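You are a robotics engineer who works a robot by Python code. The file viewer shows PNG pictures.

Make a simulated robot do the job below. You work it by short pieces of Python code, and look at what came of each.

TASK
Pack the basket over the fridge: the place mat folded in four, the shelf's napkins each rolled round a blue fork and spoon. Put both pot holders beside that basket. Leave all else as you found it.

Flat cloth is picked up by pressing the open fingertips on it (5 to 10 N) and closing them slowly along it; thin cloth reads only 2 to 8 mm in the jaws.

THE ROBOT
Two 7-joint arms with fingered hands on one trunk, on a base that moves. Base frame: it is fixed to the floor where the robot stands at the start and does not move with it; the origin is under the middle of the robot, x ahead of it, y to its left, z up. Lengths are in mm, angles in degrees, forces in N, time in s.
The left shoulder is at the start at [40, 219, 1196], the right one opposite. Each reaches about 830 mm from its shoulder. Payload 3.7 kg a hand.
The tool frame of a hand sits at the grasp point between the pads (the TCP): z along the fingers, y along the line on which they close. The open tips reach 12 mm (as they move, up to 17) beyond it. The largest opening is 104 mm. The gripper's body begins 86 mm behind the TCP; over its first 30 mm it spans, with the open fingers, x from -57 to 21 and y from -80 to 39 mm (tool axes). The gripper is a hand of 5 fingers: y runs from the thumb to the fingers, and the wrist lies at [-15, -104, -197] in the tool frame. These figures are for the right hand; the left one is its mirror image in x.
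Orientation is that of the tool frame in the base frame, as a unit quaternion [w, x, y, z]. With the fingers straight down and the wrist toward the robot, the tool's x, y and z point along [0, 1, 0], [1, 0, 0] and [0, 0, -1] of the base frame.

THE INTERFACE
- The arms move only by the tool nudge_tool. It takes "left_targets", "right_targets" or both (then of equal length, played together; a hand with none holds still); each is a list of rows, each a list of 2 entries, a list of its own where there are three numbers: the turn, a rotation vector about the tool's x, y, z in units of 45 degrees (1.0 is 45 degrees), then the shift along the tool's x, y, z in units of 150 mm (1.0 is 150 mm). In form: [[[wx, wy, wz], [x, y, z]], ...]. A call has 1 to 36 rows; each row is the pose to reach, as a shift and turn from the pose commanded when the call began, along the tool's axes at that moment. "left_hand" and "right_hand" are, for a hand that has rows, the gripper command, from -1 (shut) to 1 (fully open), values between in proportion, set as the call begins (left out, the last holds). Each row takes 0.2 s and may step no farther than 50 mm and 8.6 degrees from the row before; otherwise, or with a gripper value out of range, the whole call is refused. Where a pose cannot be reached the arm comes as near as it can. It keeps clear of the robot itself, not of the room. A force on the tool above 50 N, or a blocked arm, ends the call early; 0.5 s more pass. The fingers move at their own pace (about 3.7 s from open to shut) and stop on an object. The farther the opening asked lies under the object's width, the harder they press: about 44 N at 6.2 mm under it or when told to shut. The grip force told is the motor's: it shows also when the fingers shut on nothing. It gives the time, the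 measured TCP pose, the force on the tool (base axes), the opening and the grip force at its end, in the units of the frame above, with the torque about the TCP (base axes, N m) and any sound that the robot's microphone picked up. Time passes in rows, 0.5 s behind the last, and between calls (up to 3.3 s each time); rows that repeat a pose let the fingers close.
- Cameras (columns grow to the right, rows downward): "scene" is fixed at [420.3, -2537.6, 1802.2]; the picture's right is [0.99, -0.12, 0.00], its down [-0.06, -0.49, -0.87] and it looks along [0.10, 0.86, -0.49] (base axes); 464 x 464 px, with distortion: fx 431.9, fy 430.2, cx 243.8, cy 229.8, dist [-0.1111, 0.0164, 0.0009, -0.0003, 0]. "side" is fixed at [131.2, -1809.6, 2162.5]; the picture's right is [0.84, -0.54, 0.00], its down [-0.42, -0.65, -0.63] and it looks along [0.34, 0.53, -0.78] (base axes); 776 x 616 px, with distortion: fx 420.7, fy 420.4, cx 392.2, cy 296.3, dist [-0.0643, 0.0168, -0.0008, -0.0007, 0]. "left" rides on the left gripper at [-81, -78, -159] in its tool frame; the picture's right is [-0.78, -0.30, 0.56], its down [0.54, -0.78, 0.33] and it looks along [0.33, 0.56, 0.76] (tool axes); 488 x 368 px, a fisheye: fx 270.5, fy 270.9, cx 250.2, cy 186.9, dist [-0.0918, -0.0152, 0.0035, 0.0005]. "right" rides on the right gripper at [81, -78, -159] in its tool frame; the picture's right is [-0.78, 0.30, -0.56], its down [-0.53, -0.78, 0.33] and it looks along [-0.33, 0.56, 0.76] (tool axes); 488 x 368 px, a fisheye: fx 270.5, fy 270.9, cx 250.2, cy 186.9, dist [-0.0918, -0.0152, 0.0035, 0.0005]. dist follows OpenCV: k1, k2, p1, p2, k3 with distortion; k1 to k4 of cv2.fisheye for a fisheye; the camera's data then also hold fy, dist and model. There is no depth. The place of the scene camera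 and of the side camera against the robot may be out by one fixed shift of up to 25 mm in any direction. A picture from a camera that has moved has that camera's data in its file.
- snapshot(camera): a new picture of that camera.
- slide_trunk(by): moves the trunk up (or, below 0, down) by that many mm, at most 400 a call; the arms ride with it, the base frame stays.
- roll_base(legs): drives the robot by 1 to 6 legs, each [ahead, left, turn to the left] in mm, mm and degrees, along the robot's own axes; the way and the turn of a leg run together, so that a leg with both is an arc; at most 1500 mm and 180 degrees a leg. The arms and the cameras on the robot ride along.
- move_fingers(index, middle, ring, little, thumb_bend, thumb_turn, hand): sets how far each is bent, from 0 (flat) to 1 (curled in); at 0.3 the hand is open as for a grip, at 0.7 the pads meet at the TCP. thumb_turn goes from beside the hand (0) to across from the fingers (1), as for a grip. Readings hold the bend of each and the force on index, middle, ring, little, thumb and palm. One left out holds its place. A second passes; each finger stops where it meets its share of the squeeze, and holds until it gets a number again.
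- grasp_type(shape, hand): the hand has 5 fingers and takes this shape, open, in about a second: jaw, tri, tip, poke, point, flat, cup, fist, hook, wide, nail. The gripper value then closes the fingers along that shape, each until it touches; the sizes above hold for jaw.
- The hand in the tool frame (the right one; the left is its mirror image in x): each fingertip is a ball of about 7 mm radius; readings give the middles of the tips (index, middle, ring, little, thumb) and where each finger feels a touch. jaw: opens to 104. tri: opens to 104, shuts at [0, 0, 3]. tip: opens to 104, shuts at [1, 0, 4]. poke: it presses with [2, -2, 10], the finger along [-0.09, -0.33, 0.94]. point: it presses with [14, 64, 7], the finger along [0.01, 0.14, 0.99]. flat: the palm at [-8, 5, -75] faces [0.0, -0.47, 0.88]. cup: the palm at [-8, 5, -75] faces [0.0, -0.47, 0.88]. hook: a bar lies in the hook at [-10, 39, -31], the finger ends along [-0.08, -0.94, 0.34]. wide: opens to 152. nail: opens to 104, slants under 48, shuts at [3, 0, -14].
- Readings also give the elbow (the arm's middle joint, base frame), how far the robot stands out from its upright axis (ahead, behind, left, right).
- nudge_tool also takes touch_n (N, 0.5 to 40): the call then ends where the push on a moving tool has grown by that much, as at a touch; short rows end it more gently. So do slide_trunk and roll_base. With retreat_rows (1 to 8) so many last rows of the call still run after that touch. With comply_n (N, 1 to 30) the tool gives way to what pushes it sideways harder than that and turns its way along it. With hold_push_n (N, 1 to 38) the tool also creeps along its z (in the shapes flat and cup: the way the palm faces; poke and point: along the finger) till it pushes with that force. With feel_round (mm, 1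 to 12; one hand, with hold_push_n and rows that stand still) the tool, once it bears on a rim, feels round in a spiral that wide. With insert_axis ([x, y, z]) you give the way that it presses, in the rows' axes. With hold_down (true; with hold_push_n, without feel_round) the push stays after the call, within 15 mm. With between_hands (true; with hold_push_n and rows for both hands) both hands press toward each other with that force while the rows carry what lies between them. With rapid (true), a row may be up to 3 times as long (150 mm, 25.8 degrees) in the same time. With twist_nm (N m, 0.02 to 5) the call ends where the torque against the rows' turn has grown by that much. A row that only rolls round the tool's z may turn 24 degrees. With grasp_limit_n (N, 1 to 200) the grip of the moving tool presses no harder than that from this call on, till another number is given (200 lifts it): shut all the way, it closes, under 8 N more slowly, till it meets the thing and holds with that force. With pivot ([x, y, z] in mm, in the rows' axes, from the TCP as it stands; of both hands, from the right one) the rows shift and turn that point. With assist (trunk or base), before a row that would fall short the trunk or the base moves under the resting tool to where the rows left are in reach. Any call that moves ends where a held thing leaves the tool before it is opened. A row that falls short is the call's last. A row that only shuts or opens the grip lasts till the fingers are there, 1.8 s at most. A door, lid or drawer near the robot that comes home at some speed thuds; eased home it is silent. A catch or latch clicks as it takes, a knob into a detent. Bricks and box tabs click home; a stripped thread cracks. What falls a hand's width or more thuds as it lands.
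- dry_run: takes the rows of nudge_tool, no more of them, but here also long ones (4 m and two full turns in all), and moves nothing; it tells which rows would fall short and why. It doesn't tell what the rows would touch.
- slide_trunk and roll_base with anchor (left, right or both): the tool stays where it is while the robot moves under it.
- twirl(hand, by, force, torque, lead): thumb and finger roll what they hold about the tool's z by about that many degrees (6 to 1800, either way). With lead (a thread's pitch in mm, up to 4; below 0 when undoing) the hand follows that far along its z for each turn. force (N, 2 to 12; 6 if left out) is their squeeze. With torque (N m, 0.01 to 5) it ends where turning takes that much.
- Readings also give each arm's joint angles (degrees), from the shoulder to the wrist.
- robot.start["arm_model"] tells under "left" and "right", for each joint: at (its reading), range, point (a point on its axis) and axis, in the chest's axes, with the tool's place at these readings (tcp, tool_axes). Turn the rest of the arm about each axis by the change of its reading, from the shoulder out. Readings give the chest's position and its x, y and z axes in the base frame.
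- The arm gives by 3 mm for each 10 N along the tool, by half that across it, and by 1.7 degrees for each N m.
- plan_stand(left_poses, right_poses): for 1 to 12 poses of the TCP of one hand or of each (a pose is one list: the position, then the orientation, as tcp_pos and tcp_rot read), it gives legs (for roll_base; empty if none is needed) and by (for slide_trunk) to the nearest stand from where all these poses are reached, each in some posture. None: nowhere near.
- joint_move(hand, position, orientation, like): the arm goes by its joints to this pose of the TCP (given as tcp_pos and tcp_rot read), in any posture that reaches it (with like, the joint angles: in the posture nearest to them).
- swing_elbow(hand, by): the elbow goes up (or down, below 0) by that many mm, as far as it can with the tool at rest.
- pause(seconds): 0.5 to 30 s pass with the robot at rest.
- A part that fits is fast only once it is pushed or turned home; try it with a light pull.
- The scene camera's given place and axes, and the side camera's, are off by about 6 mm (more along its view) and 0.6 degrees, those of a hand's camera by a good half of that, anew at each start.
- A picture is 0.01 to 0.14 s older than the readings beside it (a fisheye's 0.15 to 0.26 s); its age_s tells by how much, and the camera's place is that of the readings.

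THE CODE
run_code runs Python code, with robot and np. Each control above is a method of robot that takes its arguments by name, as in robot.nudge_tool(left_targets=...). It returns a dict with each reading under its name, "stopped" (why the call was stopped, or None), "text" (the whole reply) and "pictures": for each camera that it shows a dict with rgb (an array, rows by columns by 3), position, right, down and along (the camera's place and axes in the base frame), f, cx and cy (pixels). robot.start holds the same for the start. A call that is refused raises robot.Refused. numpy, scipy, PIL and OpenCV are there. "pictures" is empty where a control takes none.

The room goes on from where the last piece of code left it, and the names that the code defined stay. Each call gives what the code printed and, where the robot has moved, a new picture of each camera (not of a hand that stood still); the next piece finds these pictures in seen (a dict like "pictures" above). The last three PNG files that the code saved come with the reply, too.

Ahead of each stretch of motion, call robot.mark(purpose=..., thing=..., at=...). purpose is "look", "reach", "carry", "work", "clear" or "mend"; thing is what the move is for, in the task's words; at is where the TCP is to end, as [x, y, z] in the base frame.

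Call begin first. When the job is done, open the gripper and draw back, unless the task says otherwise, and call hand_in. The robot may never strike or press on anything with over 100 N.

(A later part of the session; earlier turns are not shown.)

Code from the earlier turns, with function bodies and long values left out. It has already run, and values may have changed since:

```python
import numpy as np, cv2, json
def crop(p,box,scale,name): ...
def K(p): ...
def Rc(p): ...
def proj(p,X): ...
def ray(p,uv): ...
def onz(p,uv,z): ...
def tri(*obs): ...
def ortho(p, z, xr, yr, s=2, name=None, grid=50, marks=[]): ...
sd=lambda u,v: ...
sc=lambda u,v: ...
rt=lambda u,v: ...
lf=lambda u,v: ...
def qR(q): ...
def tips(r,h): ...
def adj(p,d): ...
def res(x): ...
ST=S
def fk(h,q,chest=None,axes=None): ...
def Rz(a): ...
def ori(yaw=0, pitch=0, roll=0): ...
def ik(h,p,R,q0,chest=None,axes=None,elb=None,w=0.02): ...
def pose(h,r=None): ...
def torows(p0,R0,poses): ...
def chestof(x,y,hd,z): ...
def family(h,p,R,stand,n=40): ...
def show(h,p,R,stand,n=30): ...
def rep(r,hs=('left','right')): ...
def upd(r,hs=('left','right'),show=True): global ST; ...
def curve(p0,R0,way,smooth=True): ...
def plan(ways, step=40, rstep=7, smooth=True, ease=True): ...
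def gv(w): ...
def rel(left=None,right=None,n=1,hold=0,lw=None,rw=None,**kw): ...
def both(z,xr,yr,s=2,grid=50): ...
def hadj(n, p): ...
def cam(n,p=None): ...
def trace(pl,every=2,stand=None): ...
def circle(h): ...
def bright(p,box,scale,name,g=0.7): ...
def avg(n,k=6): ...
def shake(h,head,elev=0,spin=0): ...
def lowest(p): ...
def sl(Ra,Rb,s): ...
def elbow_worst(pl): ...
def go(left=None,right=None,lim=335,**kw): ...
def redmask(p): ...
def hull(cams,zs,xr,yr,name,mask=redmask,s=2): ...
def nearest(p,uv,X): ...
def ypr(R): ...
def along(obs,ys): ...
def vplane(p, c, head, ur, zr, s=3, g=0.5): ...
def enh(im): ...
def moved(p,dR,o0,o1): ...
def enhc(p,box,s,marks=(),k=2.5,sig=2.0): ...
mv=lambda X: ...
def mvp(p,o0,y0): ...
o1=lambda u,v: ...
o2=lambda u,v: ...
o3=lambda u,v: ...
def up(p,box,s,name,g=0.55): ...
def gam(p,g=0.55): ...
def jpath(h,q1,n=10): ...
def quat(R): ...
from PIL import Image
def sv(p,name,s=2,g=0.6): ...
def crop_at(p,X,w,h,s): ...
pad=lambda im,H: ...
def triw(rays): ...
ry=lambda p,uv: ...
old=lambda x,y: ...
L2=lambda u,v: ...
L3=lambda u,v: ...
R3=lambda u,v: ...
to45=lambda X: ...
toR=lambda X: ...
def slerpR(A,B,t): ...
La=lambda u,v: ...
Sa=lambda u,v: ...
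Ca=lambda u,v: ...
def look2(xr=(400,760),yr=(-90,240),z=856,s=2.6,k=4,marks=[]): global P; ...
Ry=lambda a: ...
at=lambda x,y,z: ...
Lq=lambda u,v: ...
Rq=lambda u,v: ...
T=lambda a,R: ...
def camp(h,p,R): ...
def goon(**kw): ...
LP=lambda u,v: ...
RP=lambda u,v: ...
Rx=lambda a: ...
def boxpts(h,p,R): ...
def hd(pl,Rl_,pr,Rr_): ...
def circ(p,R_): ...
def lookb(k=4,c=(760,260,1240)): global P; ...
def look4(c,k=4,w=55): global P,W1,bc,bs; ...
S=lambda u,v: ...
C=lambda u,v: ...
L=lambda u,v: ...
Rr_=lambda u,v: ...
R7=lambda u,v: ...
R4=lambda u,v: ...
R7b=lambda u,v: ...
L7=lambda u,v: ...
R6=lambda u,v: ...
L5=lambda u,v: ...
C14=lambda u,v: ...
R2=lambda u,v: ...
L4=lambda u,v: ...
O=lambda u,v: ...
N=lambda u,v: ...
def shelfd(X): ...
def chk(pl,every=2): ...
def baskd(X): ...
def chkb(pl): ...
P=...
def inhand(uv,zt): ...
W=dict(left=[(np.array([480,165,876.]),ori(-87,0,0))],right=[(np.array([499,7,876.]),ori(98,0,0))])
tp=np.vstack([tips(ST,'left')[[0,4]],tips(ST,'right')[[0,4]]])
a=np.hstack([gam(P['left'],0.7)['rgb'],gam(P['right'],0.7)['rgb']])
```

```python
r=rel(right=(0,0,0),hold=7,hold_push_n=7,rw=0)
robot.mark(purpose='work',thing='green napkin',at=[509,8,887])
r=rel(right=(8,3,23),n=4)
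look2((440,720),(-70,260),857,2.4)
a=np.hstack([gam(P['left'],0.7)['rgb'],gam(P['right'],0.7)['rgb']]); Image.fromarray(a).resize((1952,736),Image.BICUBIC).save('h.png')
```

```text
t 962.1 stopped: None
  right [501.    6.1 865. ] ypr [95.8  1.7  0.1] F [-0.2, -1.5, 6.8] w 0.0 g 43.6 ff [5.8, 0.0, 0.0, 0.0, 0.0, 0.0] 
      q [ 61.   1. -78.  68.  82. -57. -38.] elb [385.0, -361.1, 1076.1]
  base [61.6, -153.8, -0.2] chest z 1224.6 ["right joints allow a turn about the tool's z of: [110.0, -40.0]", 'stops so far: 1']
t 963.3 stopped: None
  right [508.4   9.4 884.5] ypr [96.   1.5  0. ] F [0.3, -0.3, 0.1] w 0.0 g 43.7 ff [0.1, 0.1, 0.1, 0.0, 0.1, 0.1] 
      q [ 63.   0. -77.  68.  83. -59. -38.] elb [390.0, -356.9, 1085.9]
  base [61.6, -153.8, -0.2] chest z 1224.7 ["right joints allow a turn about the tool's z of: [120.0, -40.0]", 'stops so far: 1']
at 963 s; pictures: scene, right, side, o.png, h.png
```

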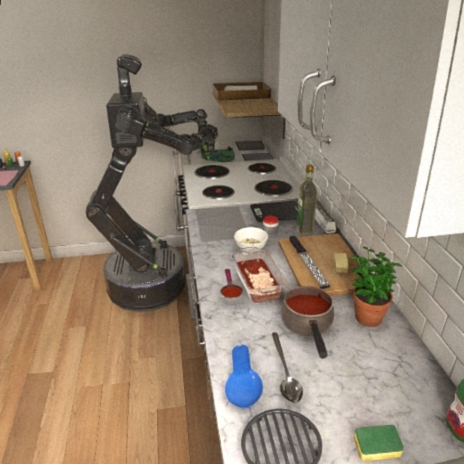

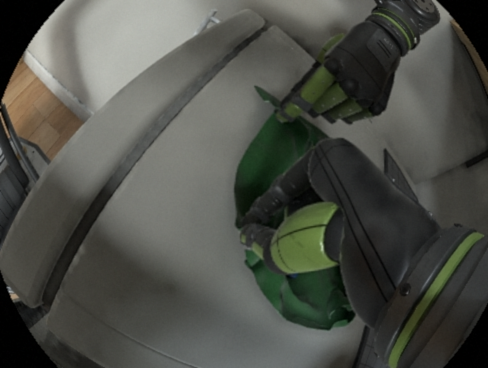

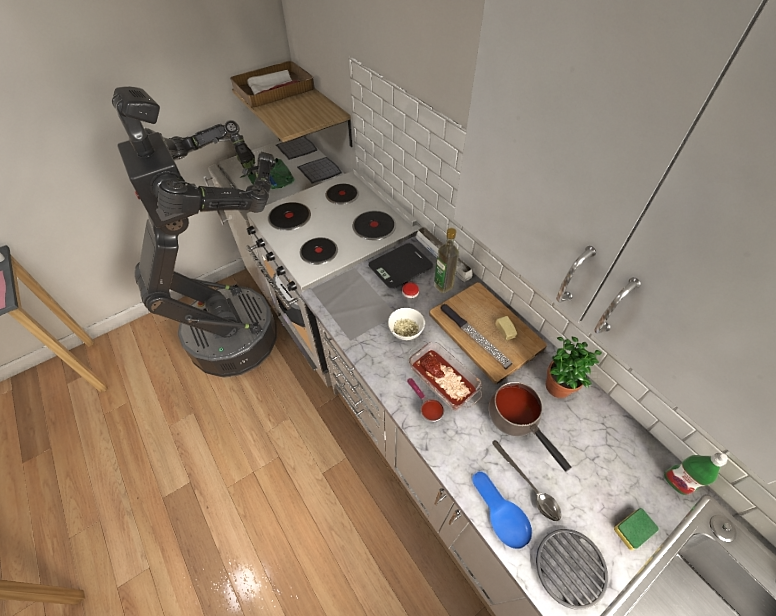

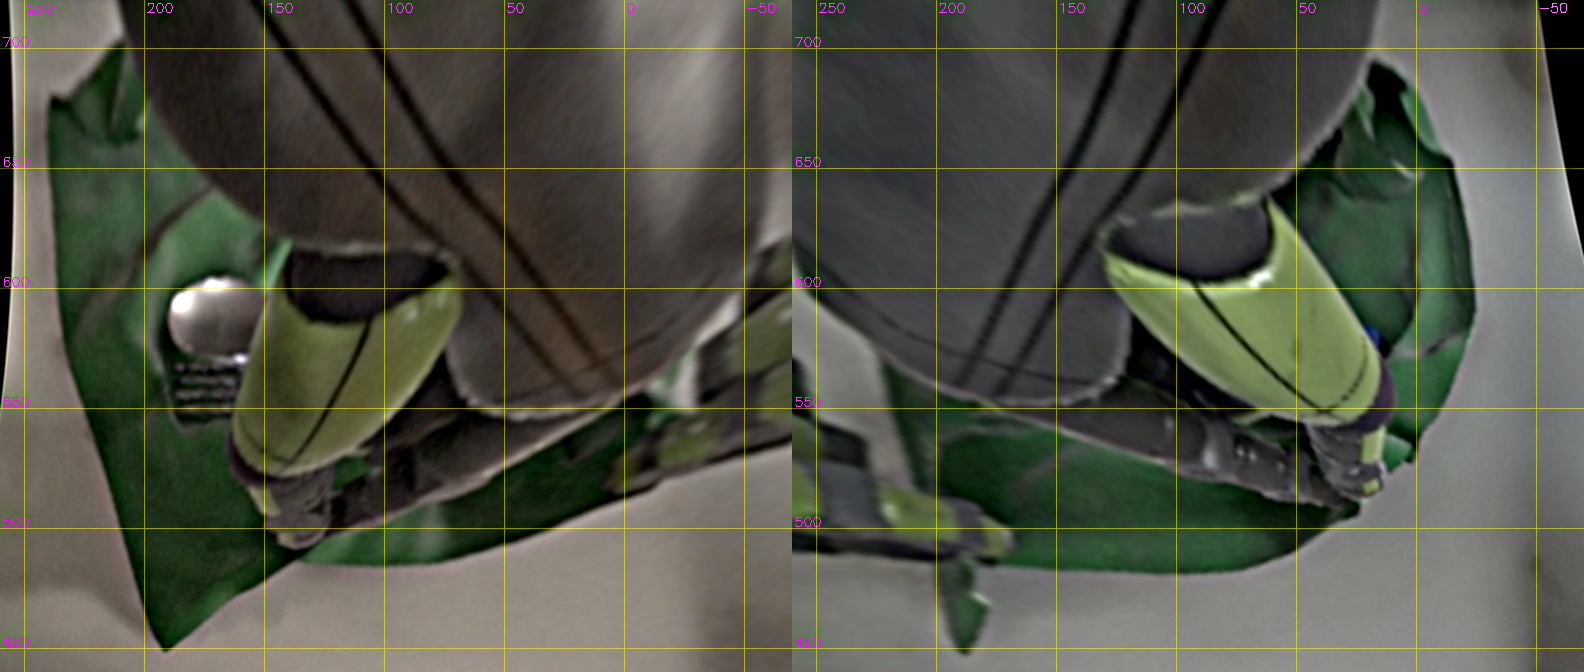

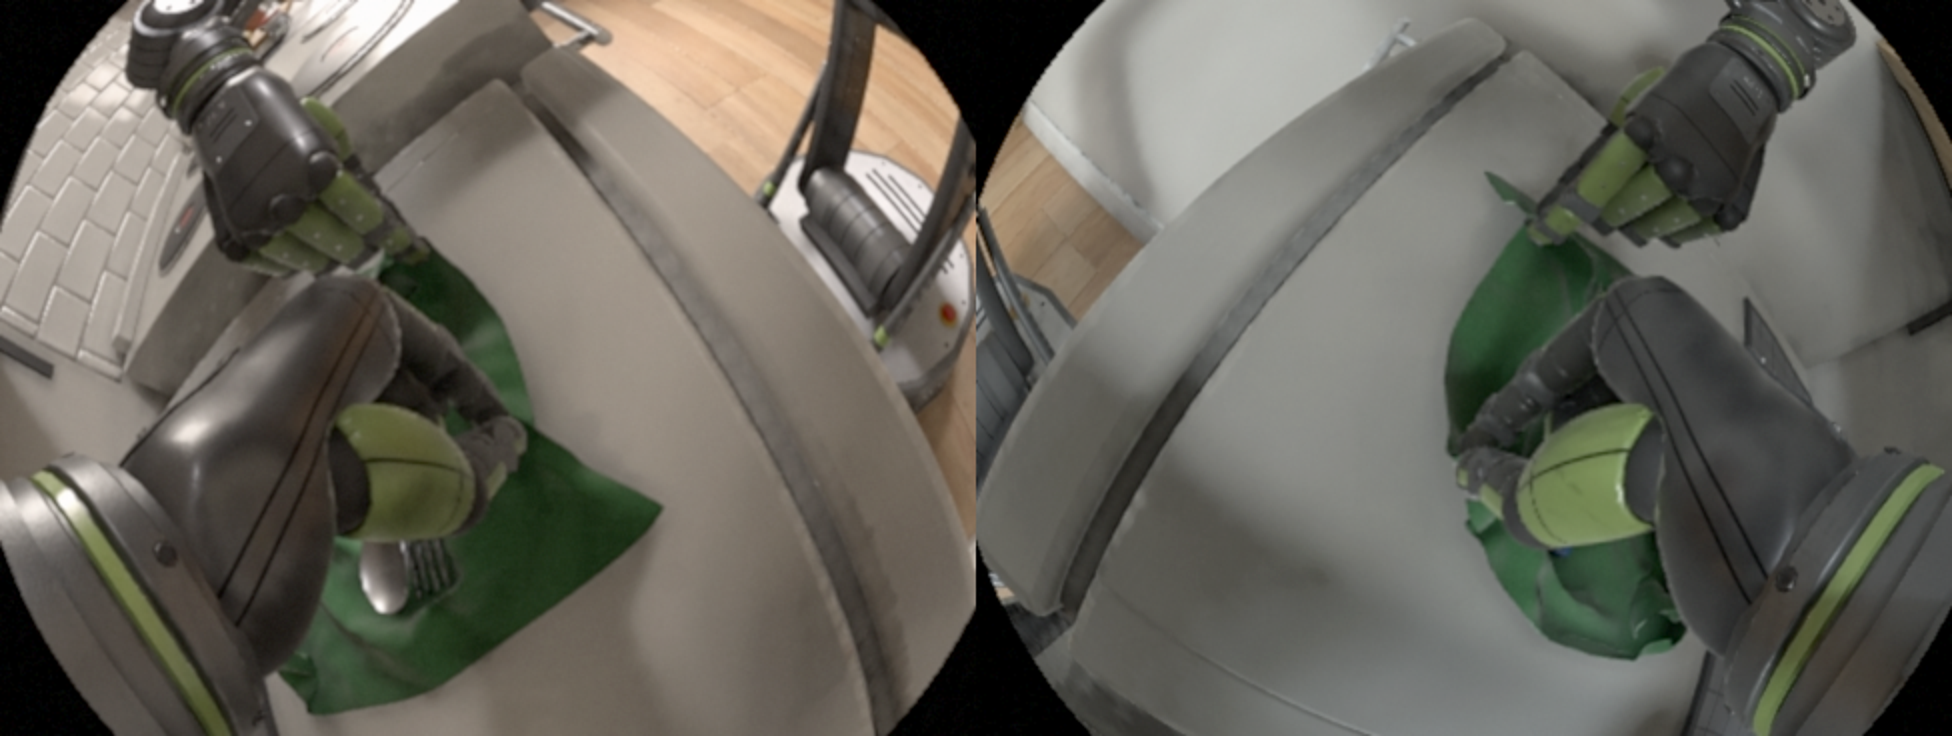

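```python
robot.mark(purpose='work',thing='green napkin',at=[604,166,878])
W=dict(left=[(np.array([520,163,898.]),ori(-85,0,0)),(np.array([560,164,901.]),ori(-81,0,0)),(np.array([590,165,893.]),ori(-77,0,0)),(np.array([603,166,880.]),ori(-75,0,0))],
       right=[(np.array([530,9,895.]),ori(93,1,0)),(np.array([560,8,897.]),ori(88,1,0)),(np.array([584,7,890.]),ori(84,1,0)),(np.array([595,6,880.]),ori(82,1,0))])
pl_=go(**W,step=10,dry=True); print([hd(a[0],a[1],b[0],b[1]) for a,b in zip(pl_['left'],pl_['right'])][::3])
r=go(**W,step=10)
look2((440,720),(-70,260),860,2.4)
a=np.hstack([gam(P['left'],0.7)['rgb'],gam(P['right'],0.7)['rgb']]); Image.fromarray(a).resize((1952,736),Image.BICUBIC).save('h.png')
```

```text
14 rows: every row is in reach
[np.float64(54.0), np.float64(55.0), np.float64(55.0), np.float64(55.0), np.float64(58.0)]
t 967.3 stopped: None
  left [602.4 165.7 880.5] ypr [-75.1  -0.3   0.2] F [-0.4, -1.2, 0.4] w 10.8 g 43.7 ff [0.1, 0.0, 0.1, 0.0, 0.1, 0.1] 
      q [ 44.  38. -24.  62.  79. -88. -74.] elb [294.1, 252.1, 1054.0]
  right [594.5   5.9 879.6] ypr [82.   1.2 -0.1] F [0.0, 0.6, 0.9] w 0.0 g 44.1 ff [0.0, 0.0, 0.0, 0.1, 0.0, 0.0] 
      q [ 71.  -5. -85.  48.  94. -50. -39.] elb [400.8, -325.9, 1122.9]
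  base [61.6, -153.8, -0.2] chest z 1224.7 ["left joints allow a turn about the tool's z of: [40.0, -230.0]", "right joints allow a turn about the tool's z of: [100.0, -10.0]", 'stops so far: 1']
at 968 s; pictures: scene, right, left, side, o.png, h.png
```

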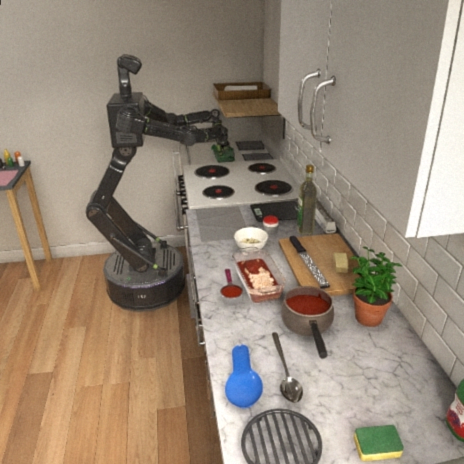

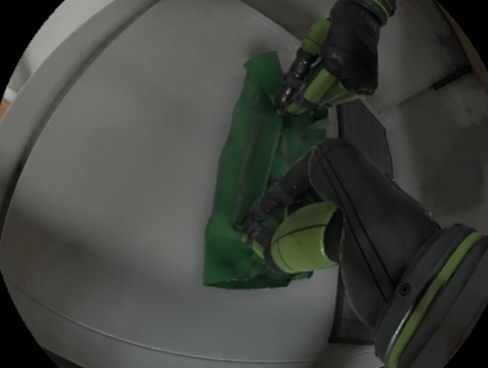

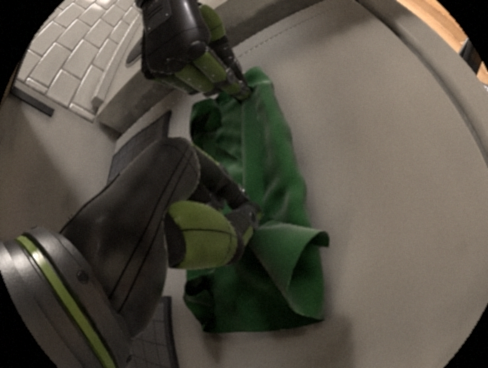

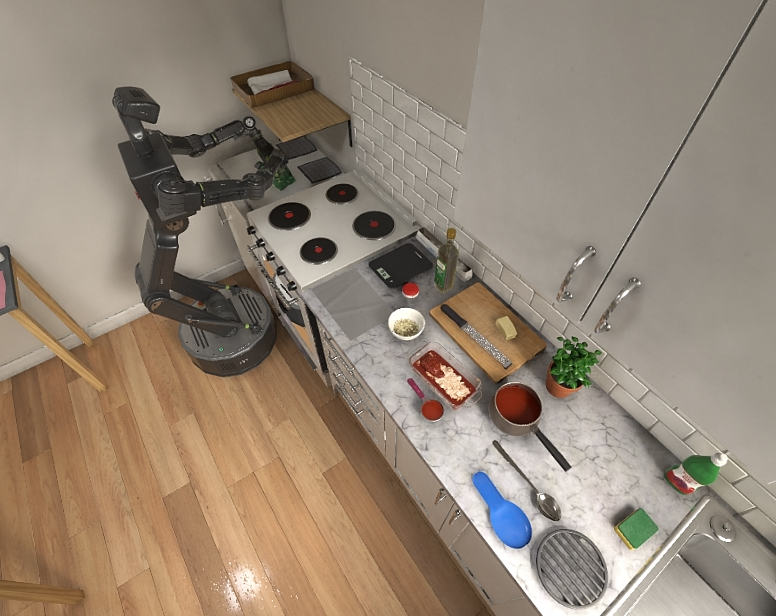

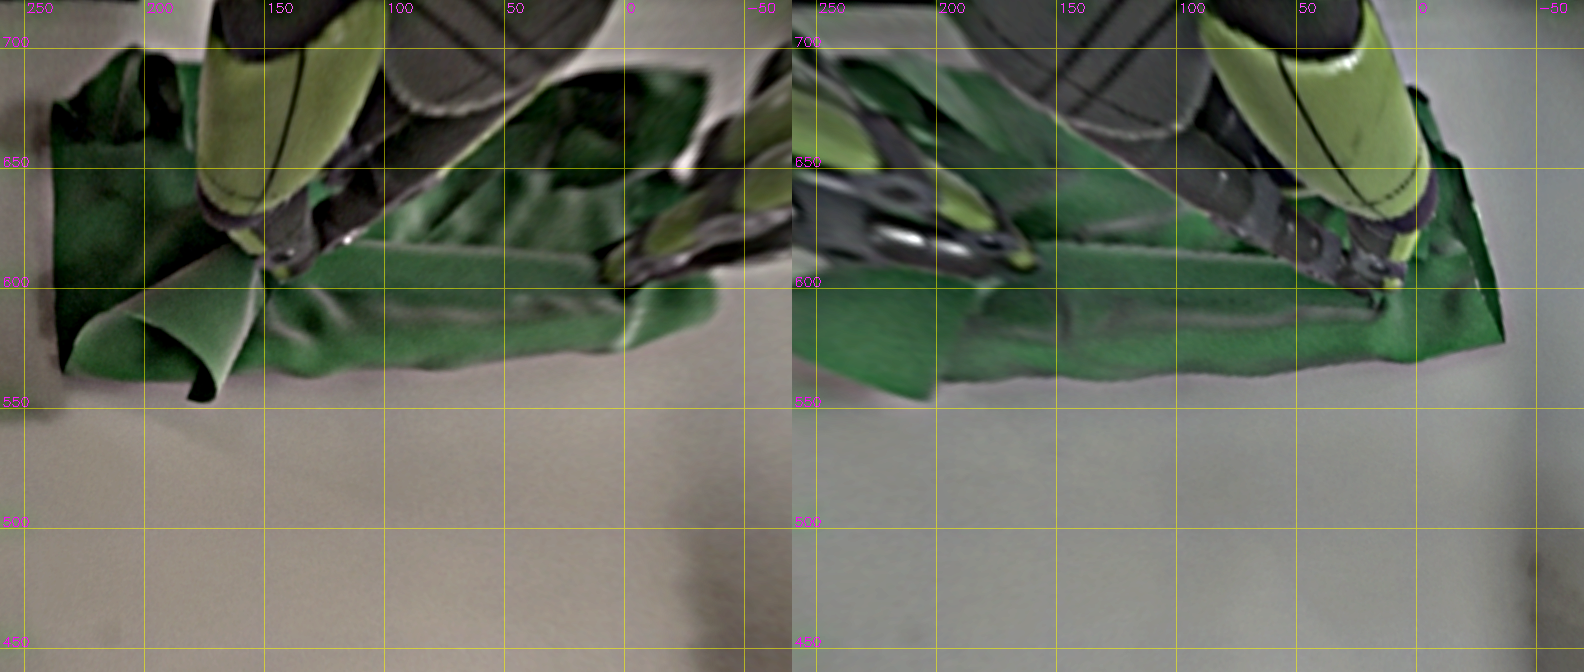

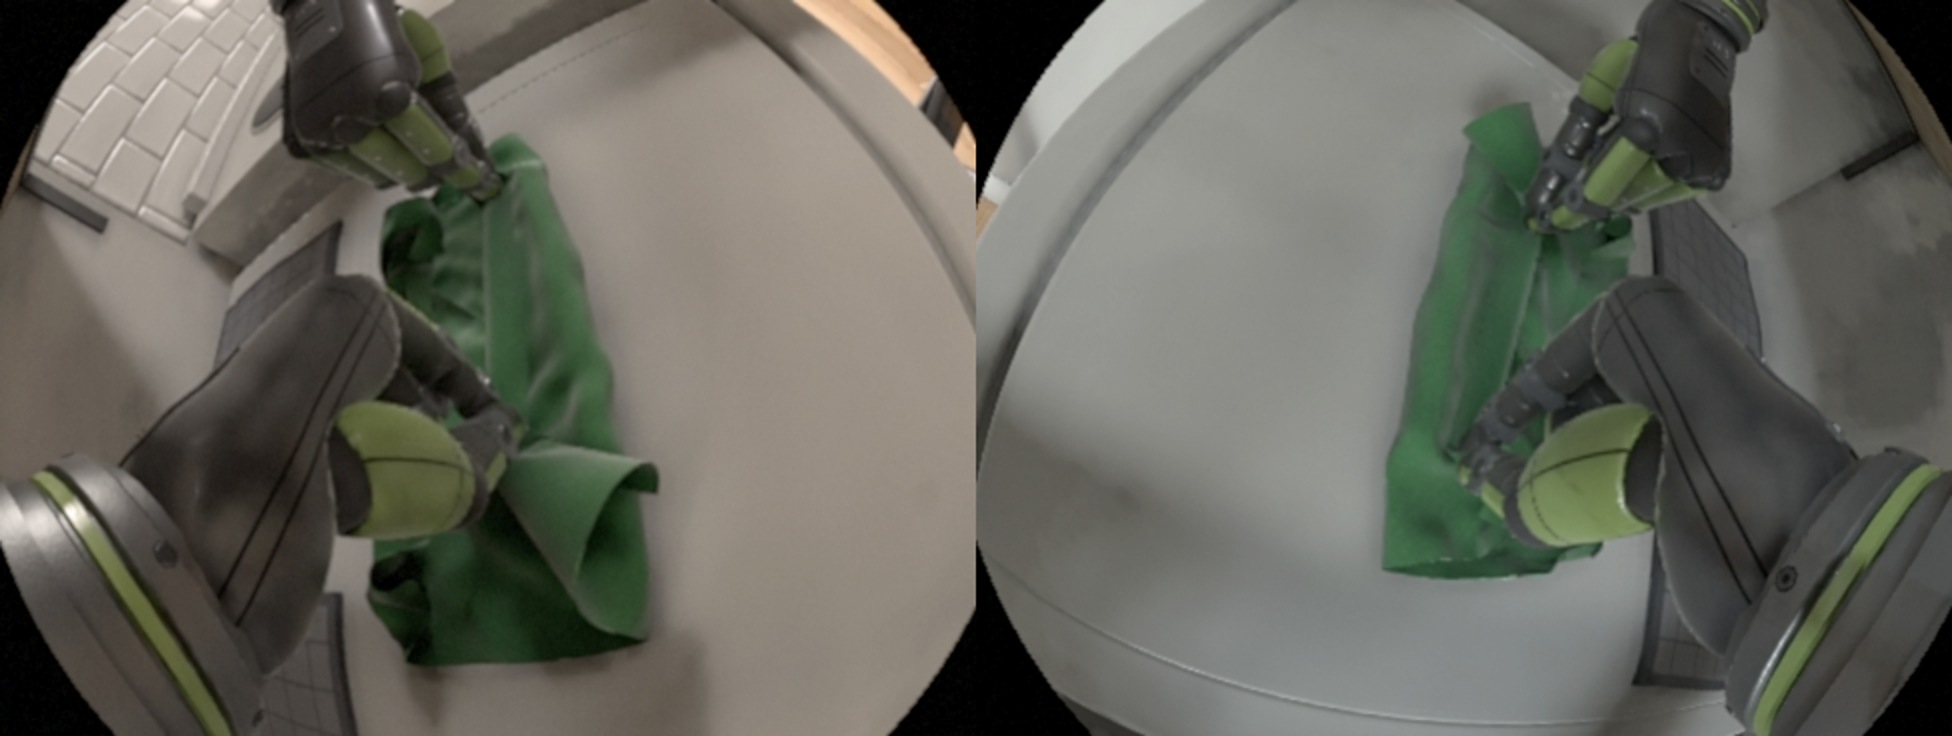

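```python
robot.mark(purpose='clear',thing='green napkin',at=[620,168,895])
r=rel(left=(4,0,-3),right=(4,0,-3),n=1,hold=2,lw=24,rw=22)
pl,Rl2=pose('left'); pr,Rr2=pose('right')
robot.mark(purpose='reach',thing='green napkin',at=[662,195,905])
W=dict(left=[(pl+[12,2,12],Rl2),(np.array([638,178,902.]),ori(-69,1,0)),(np.array([662,192,906.]),T(4,ori(-64,2,0)))],
       right=[(pr+[12,0,12],T(3,Rr2)),(np.array([642,5,903.]),T(8,ori(70,1,0))),(np.array([672,4,905.]),T(12,ori(62,2,0)))])
pl_=go(**W,step=16,dry=True); chk(pl_,4)
r=go(**W,step=16)
look2((500,760),(-70,270),860,2.4)
a=np.hstack([gam(P['left'],0.7)['rgb'],gam(P['right'],0.7)['rgb']]); Image.fromarray(a).resize((1952,736),Image.BICUBIC).save('h.png')
```

```text
t 968.7 stopped: None
  left [606.3 165.9 877.5] ypr [-75.2  -0.3   0.2] F [-0.5, -0.4, 0.7] w 26.0 g 0.0 ff [0.0, 0.0, 0.1, 0.0, 0.0, 0.1] 
      q [ 45.  37. -24.  60.  78. -87. -75.] elb [298.0, 249.1, 1055.0]
  right [598.6   5.7 876.8] ypr [81.9  1.2 -0. ] F [0.4, -0.1, 0.2] w 26.2 g 15.2 ff [0.2, 0.1, 0.0, 0.0, 0.0, 0.1] 
      q [ 70.  -6. -84.  45.  94. -50. -41.] elb [400.0, -320.0, 1122.0]
  base [61.6, -153.8, -0.2] chest z 1224.7 ["left joints allow a turn about the tool's z of: [40.0, -230.0]", "right joints allow a turn about the tool's z of: [100.0, -10.0]", 'stops so far: 1']
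7 rows: every row is in reach
l [611. 166. 883.] [ 47.  36. -25.  58.  78. -88. -75.] 0.0 E [ 307.  248. 1059.] W [ 599.  270. 1081.] shelf 68 39 zmin 902
l [645. 182. 904.] [ 52.  35. -24.  51.  77. -85. -74.] 0.0 E [ 324.  243. 1076.] W [ 613.  288. 1098.] shelf 49 22 zmin 924
l [662. 192. 906.] [ 53.  35. -22.  48.  77. -81. -75.] 0.0 E [ 326.  242. 1078.] W [ 613.  299. 1097.] shelf 49 23 zmin 926
r [603.   6. 882.] [ 71.  -6. -84.  44.  94. -50. -41.] 0.0 E [ 402. -317. 1125.] W [ 598. -104. 1077.] shelf 71 44 zmin 901
r [651.   5. 904.] [ 74.  -5. -89.  49.  80. -39. -18.] 0.0 E [ 409. -326. 1141.] W [ 592. -102. 1092.] shelf 54 30 zmin 923
r [672.   4. 905.] [ 75.  -5. -91.  47.  74. -34. -10.] 0.0 E [ 408. -322. 1141.] W [ 594. -101. 1086.] shelf 58 35 zmin 924
t 969.8 stopped: stopped in row 2 (right hand): the held thing left the tool; the commanded pose is now the measured one
  left [614.2 166.4 885.1] ypr [-74.7  -0.2   0.1] F [-0.5, -0.4, 0.5] w 25.1 g 0.1 ff [0.0, 0.1, 0.0, 0.0, 0.2, 0.1] 
      q [ 47.  36. -24.  58.  78. -88. -75.] elb [306.1, 245.7, 1060.8]
  right [605.5   6.1 884. ] ypr [81.6  1.6 -1.7] F [-0.3, 0.3, 0.6] w 19.7 g 0.0 ff [0.0, 0.0, 0.0, 0.1, 0.0, 0.1] 
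      q [ 71.  -6. -84.  46.  93. -49. -40.] elb [402.1, -322.0, 1126.0]
  base [61.6, -153.8, -0.2] chest z 1224.7 ["left joints allow a turn about the tool's z of: [30.0, -220.0]", "right joints allow a turn about the tool's z of: [100.0, -10.0]", 'stops so far: 1', 'stopped in row 2 (right hand): the held thing left the tool; the commanded pose is now the measured one']
at 970 s; pictures: scene, right, left, side, o.png, h.png
```

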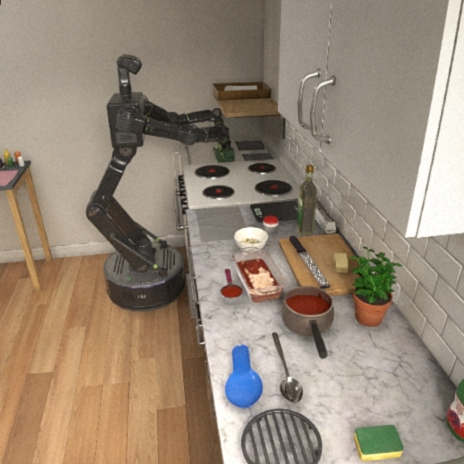

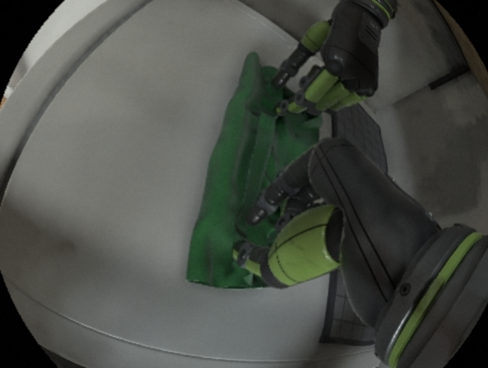

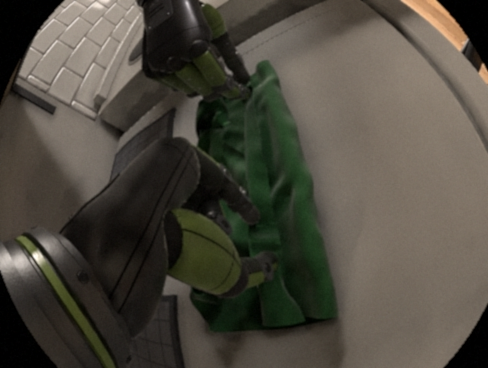

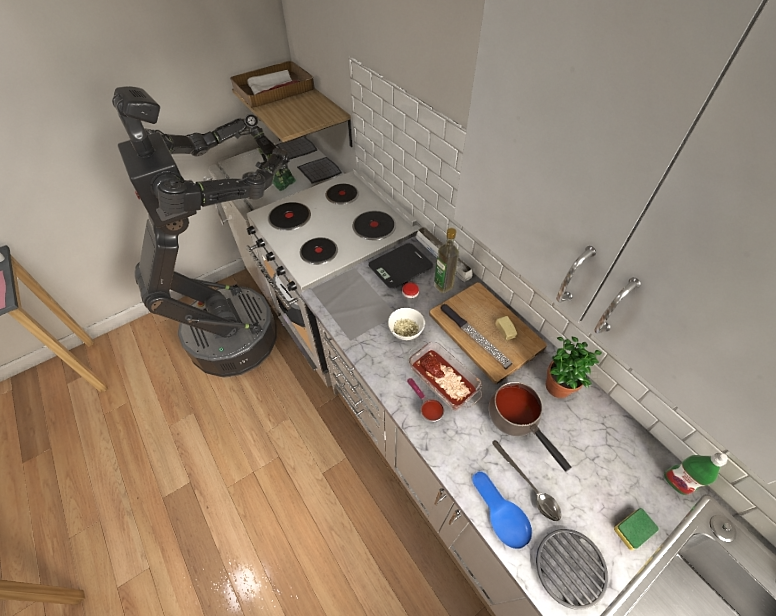

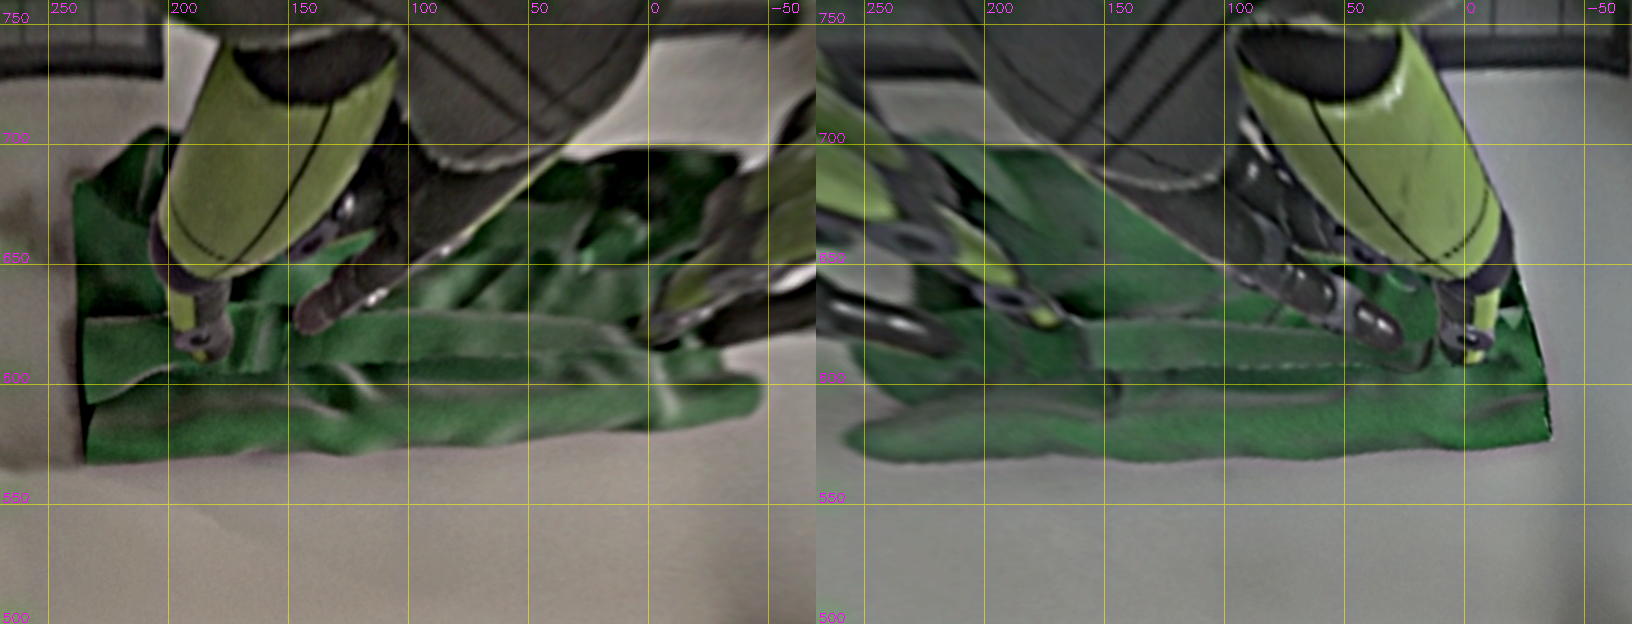

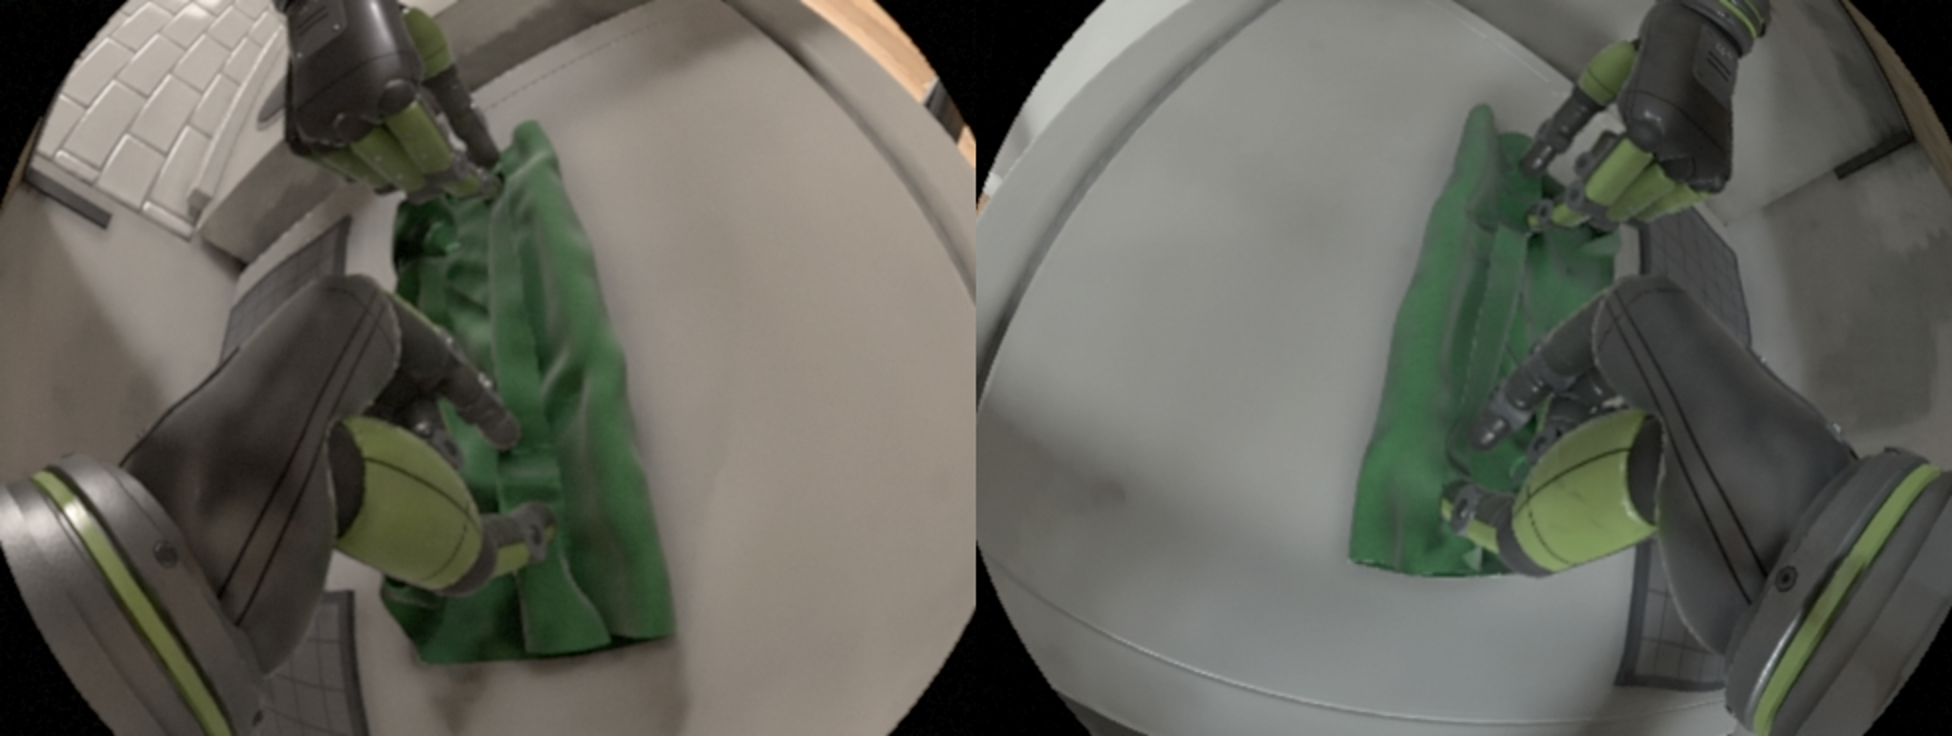

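```python
W=dict(left=[(np.array([638,178,901.]),ori(-69,1,0)),(np.array([668,192,905.]),T(6,ori(-64,2,0)))],
       right=[(np.array([642,5,903.]),T(8,ori(70,1,0))),(np.array([678,4,905.]),T(13,ori(62,2,0)))])
r=go(**W,step=16)
look2((560,770),(-70,270),862,2.5)
a=np.hstack([gam(P['left'],0.6)['rgb'],gam(P['right'],0.6)['rgb']]); Image.fromarray(a).resize((1952,736),Image.BICUBIC).save('h.png')
```

```text
t 971.5 stopped: None
  left [668.3 192.6 905.2] ypr [-64.3   4.5   5.1] F [-0.3, -0.2, 0.4] w 25.1 g 0.0 ff [0.1, 0.0, 0.0, 0.0, 0.0, 0.0] 
      q [ 52.  35. -21.  49.  77. -80. -76.] elb [322.9, 239.7, 1077.0]
  right [678.7   4.2 905.1] ypr [ 62.9   7.9 -11.6] F [-0.5, 0.3, 0.0] w 23.1 g 0.1 ff [0.0, 0.0, 0.1, 0.1, 0.1, 0.0] 
      q [ 74.  -6. -90.  47.  73. -34. -10.] elb [405.8, -322.1, 1140.1]
  base [61.6, -153.8, -0.2] chest z 1224.7 ["left joints allow a turn about the tool's z of: [20.0, -190.0]", "right joints allow a turn about the tool's z of: [0.0, 0.0]", 'stops so far: 1']
at 971 s; pictures: scene, right, left, side, o.png, h.png
```

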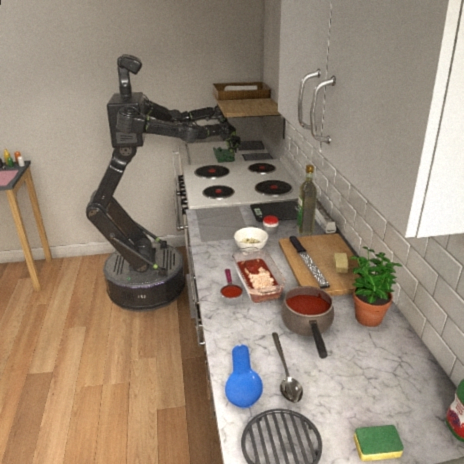

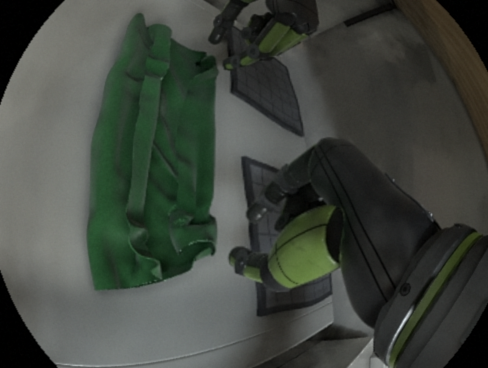

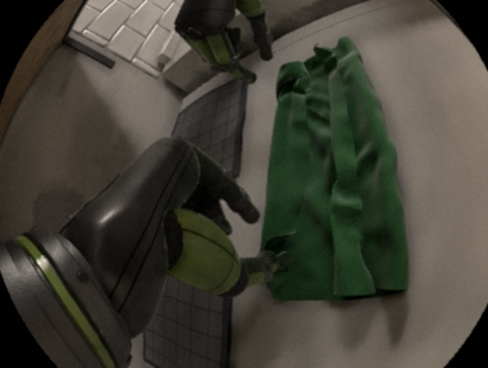

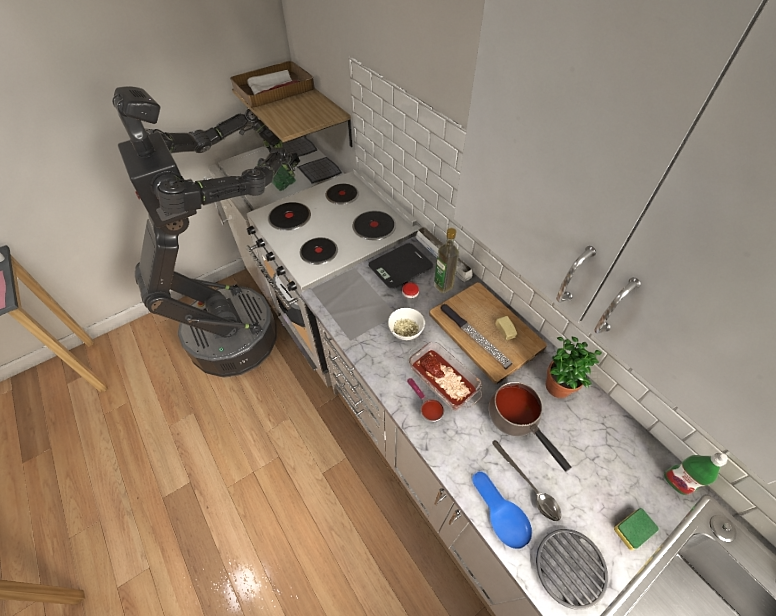

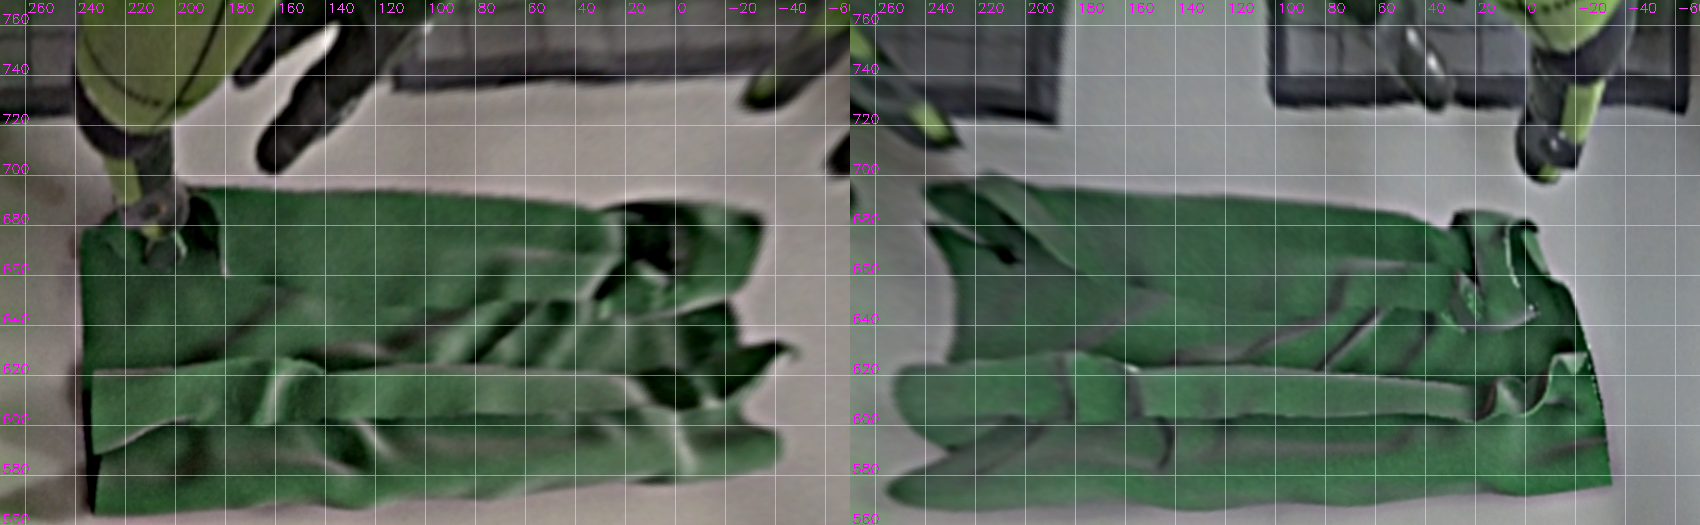

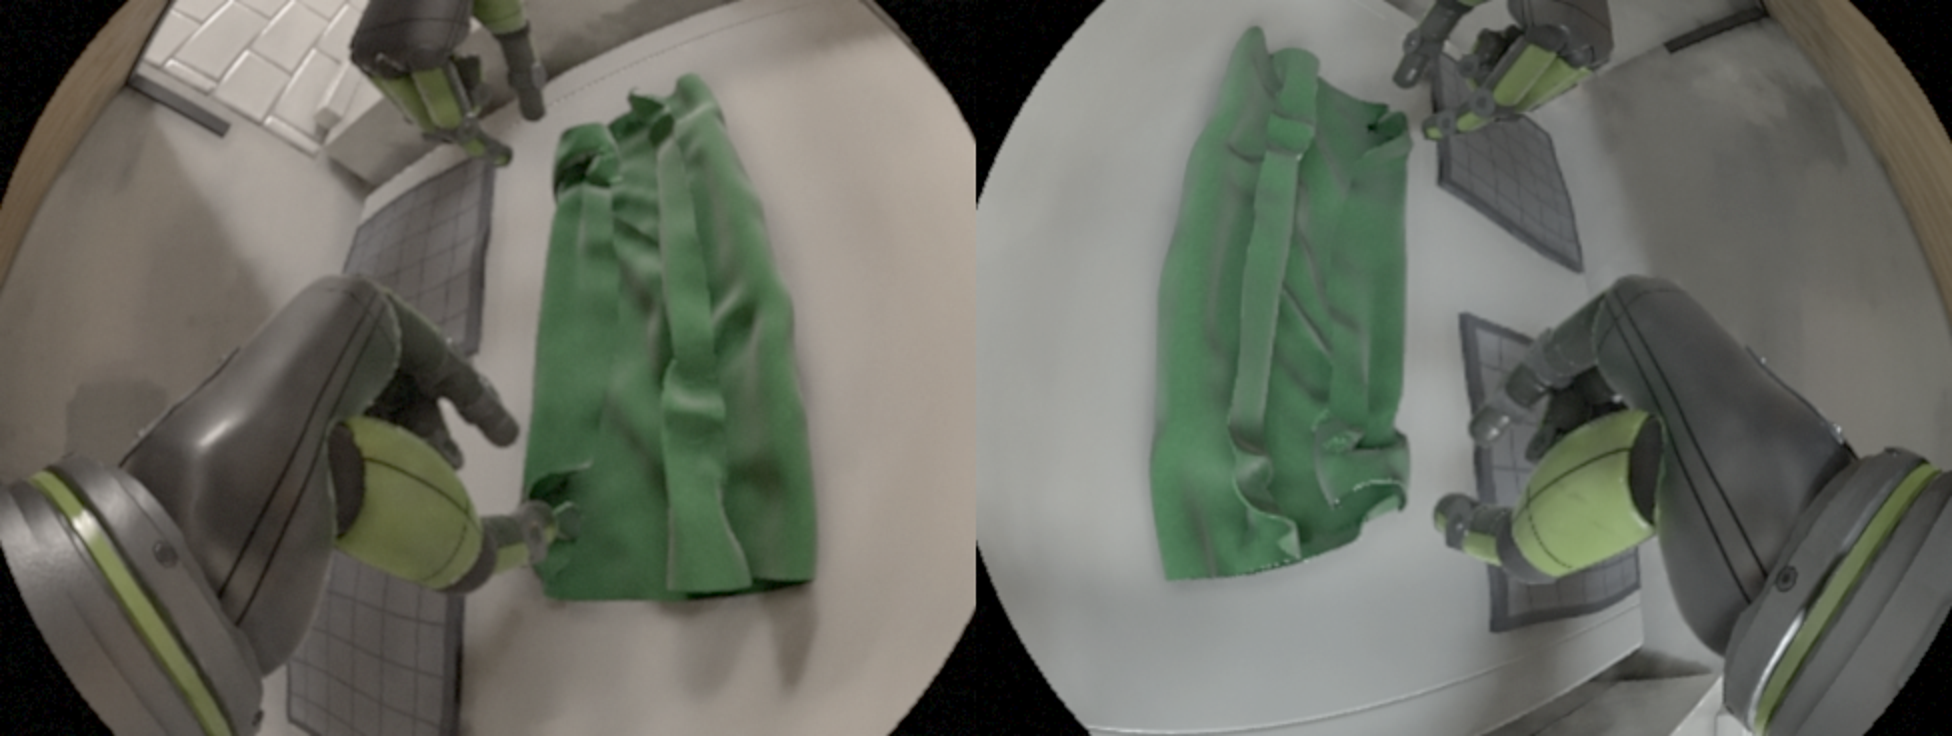

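```python
r=upd(robot.grasp_type(shape='jaw',hand='left'),('left',),show=False)
r=upd(robot.grasp_type(shape='jaw',hand='right'),('left','right'),show=False)
RL=lambda a:T(a,ori(-70,2,0)); RR=lambda a:T(a,ori(69,2,0))
W=dict(left=[(np.array([674,202,893.]),RL(7))],right=[(np.array([669,9,893.]),RR(12))])
go(**W,step=4,dry=True)
W2=dict(left=[(np.array([674,202,893.]),RL(7)),(np.array([675,202,868.]),RL(7))],right=[(np.array([669,9,893.]),RR(12)),(np.array([669,9,868.]),RR(12))])
pl_=go(**W2,step=8,dry=True); chk(pl_,2)
```

```text
6 rows: every row is in reach
7 rows: every row is in reach
l [669. 195. 903.] [ 53.  34. -22.  46.  77. -81. -79.] 0.0 E [ 330.  239. 1080.] W [ 616.  302. 1092.] shelf 53 28 zmin 922
l [674. 202. 892.] [ 58.  32. -23.  35.  77. -82. -89.] 0.0 E [ 346.  228. 1094.] W [ 627.  312. 1082.] shelf 64 36 zmin 912
l [675. 202. 879.] [ 58.  31. -23.  32.  77. -80. -92.] 0.0 E [ 349.  223. 1093.] W [ 628.  312. 1068.] shelf 78 48 zmin 898
l [675. 202. 868.] [ 58.  30. -23.  29.  77. -79. -94.] 0.0 E [ 351.  220. 1094.] W [ 628.  312. 1057.] shelf 88 57 zmin 887
r [676.   5. 903.] [ 74.  -6. -89.  45.  75. -35. -14.] 0.0 E [ 407. -317. 1138.] W [ 597. -100. 1084.] shelf 59 36 zmin 922
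r [669.   9. 892.] [ 72.  -8. -86.  41.  82. -37. -28.] 0.0 E [ 403. -308. 1130.] W [ 603. -100. 1076.] shelf 68 44 zmin 911
r [669.   9. 878.] [ 71.  -9. -86.  38.  83. -35. -31.] 0.0 E [ 399. -302. 1123.] W [ 603. -100. 1062.] shelf 82 56 zmin 897
r [669.   9. 868.] [ 69. -10. -86.  36.  83. -35. -33.] 0.0 E [ 396. -297. 1118.] W [ 603. -100. 1052.] shelf 93 65 zmin 886
at 973 s; pictures: scene, right, left, side
```

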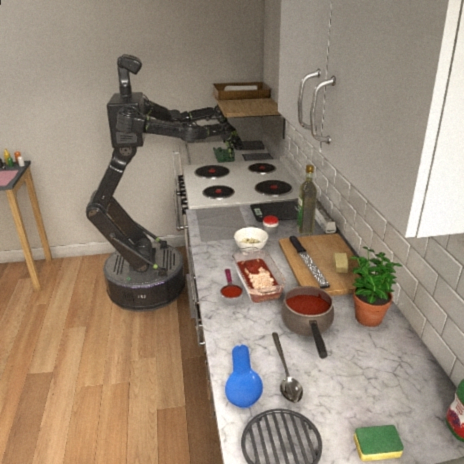

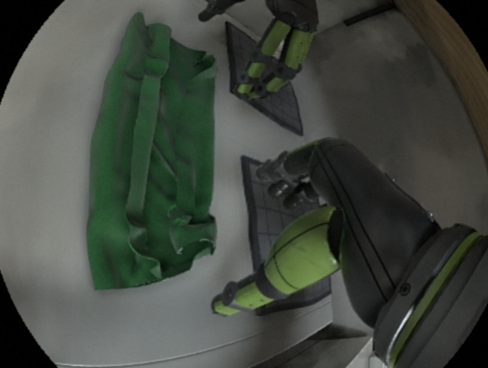

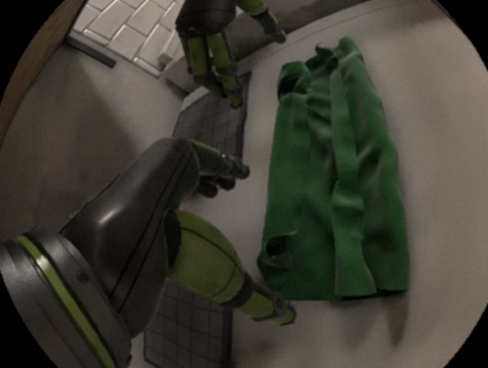

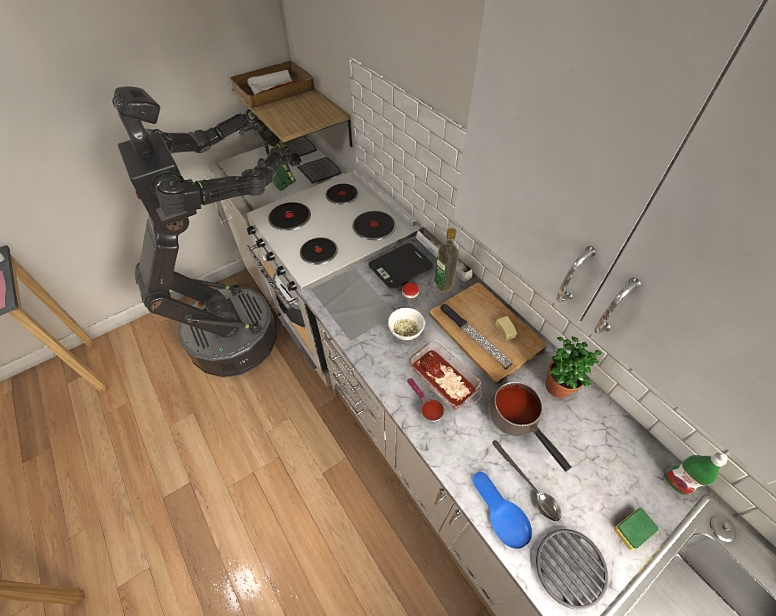

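```python
P={n:avg(n,6) for n in ('left','right')}
rows=[]
for (xr,yr) in (((630,720),(160,255)),((615,705),(-40,55))):
    row=[]
    for z in (856,872):
        for n in ('left','right'):
            row.append(enh(ortho(gam(P[n],0.6),z,xr,yr,4.6,grid=20)))
    rows.append(np.hstack(row))
Image.fromarray(np.vstack(rows)).save('o.png')
```

```text
at 973 s; pictures: o.png
```

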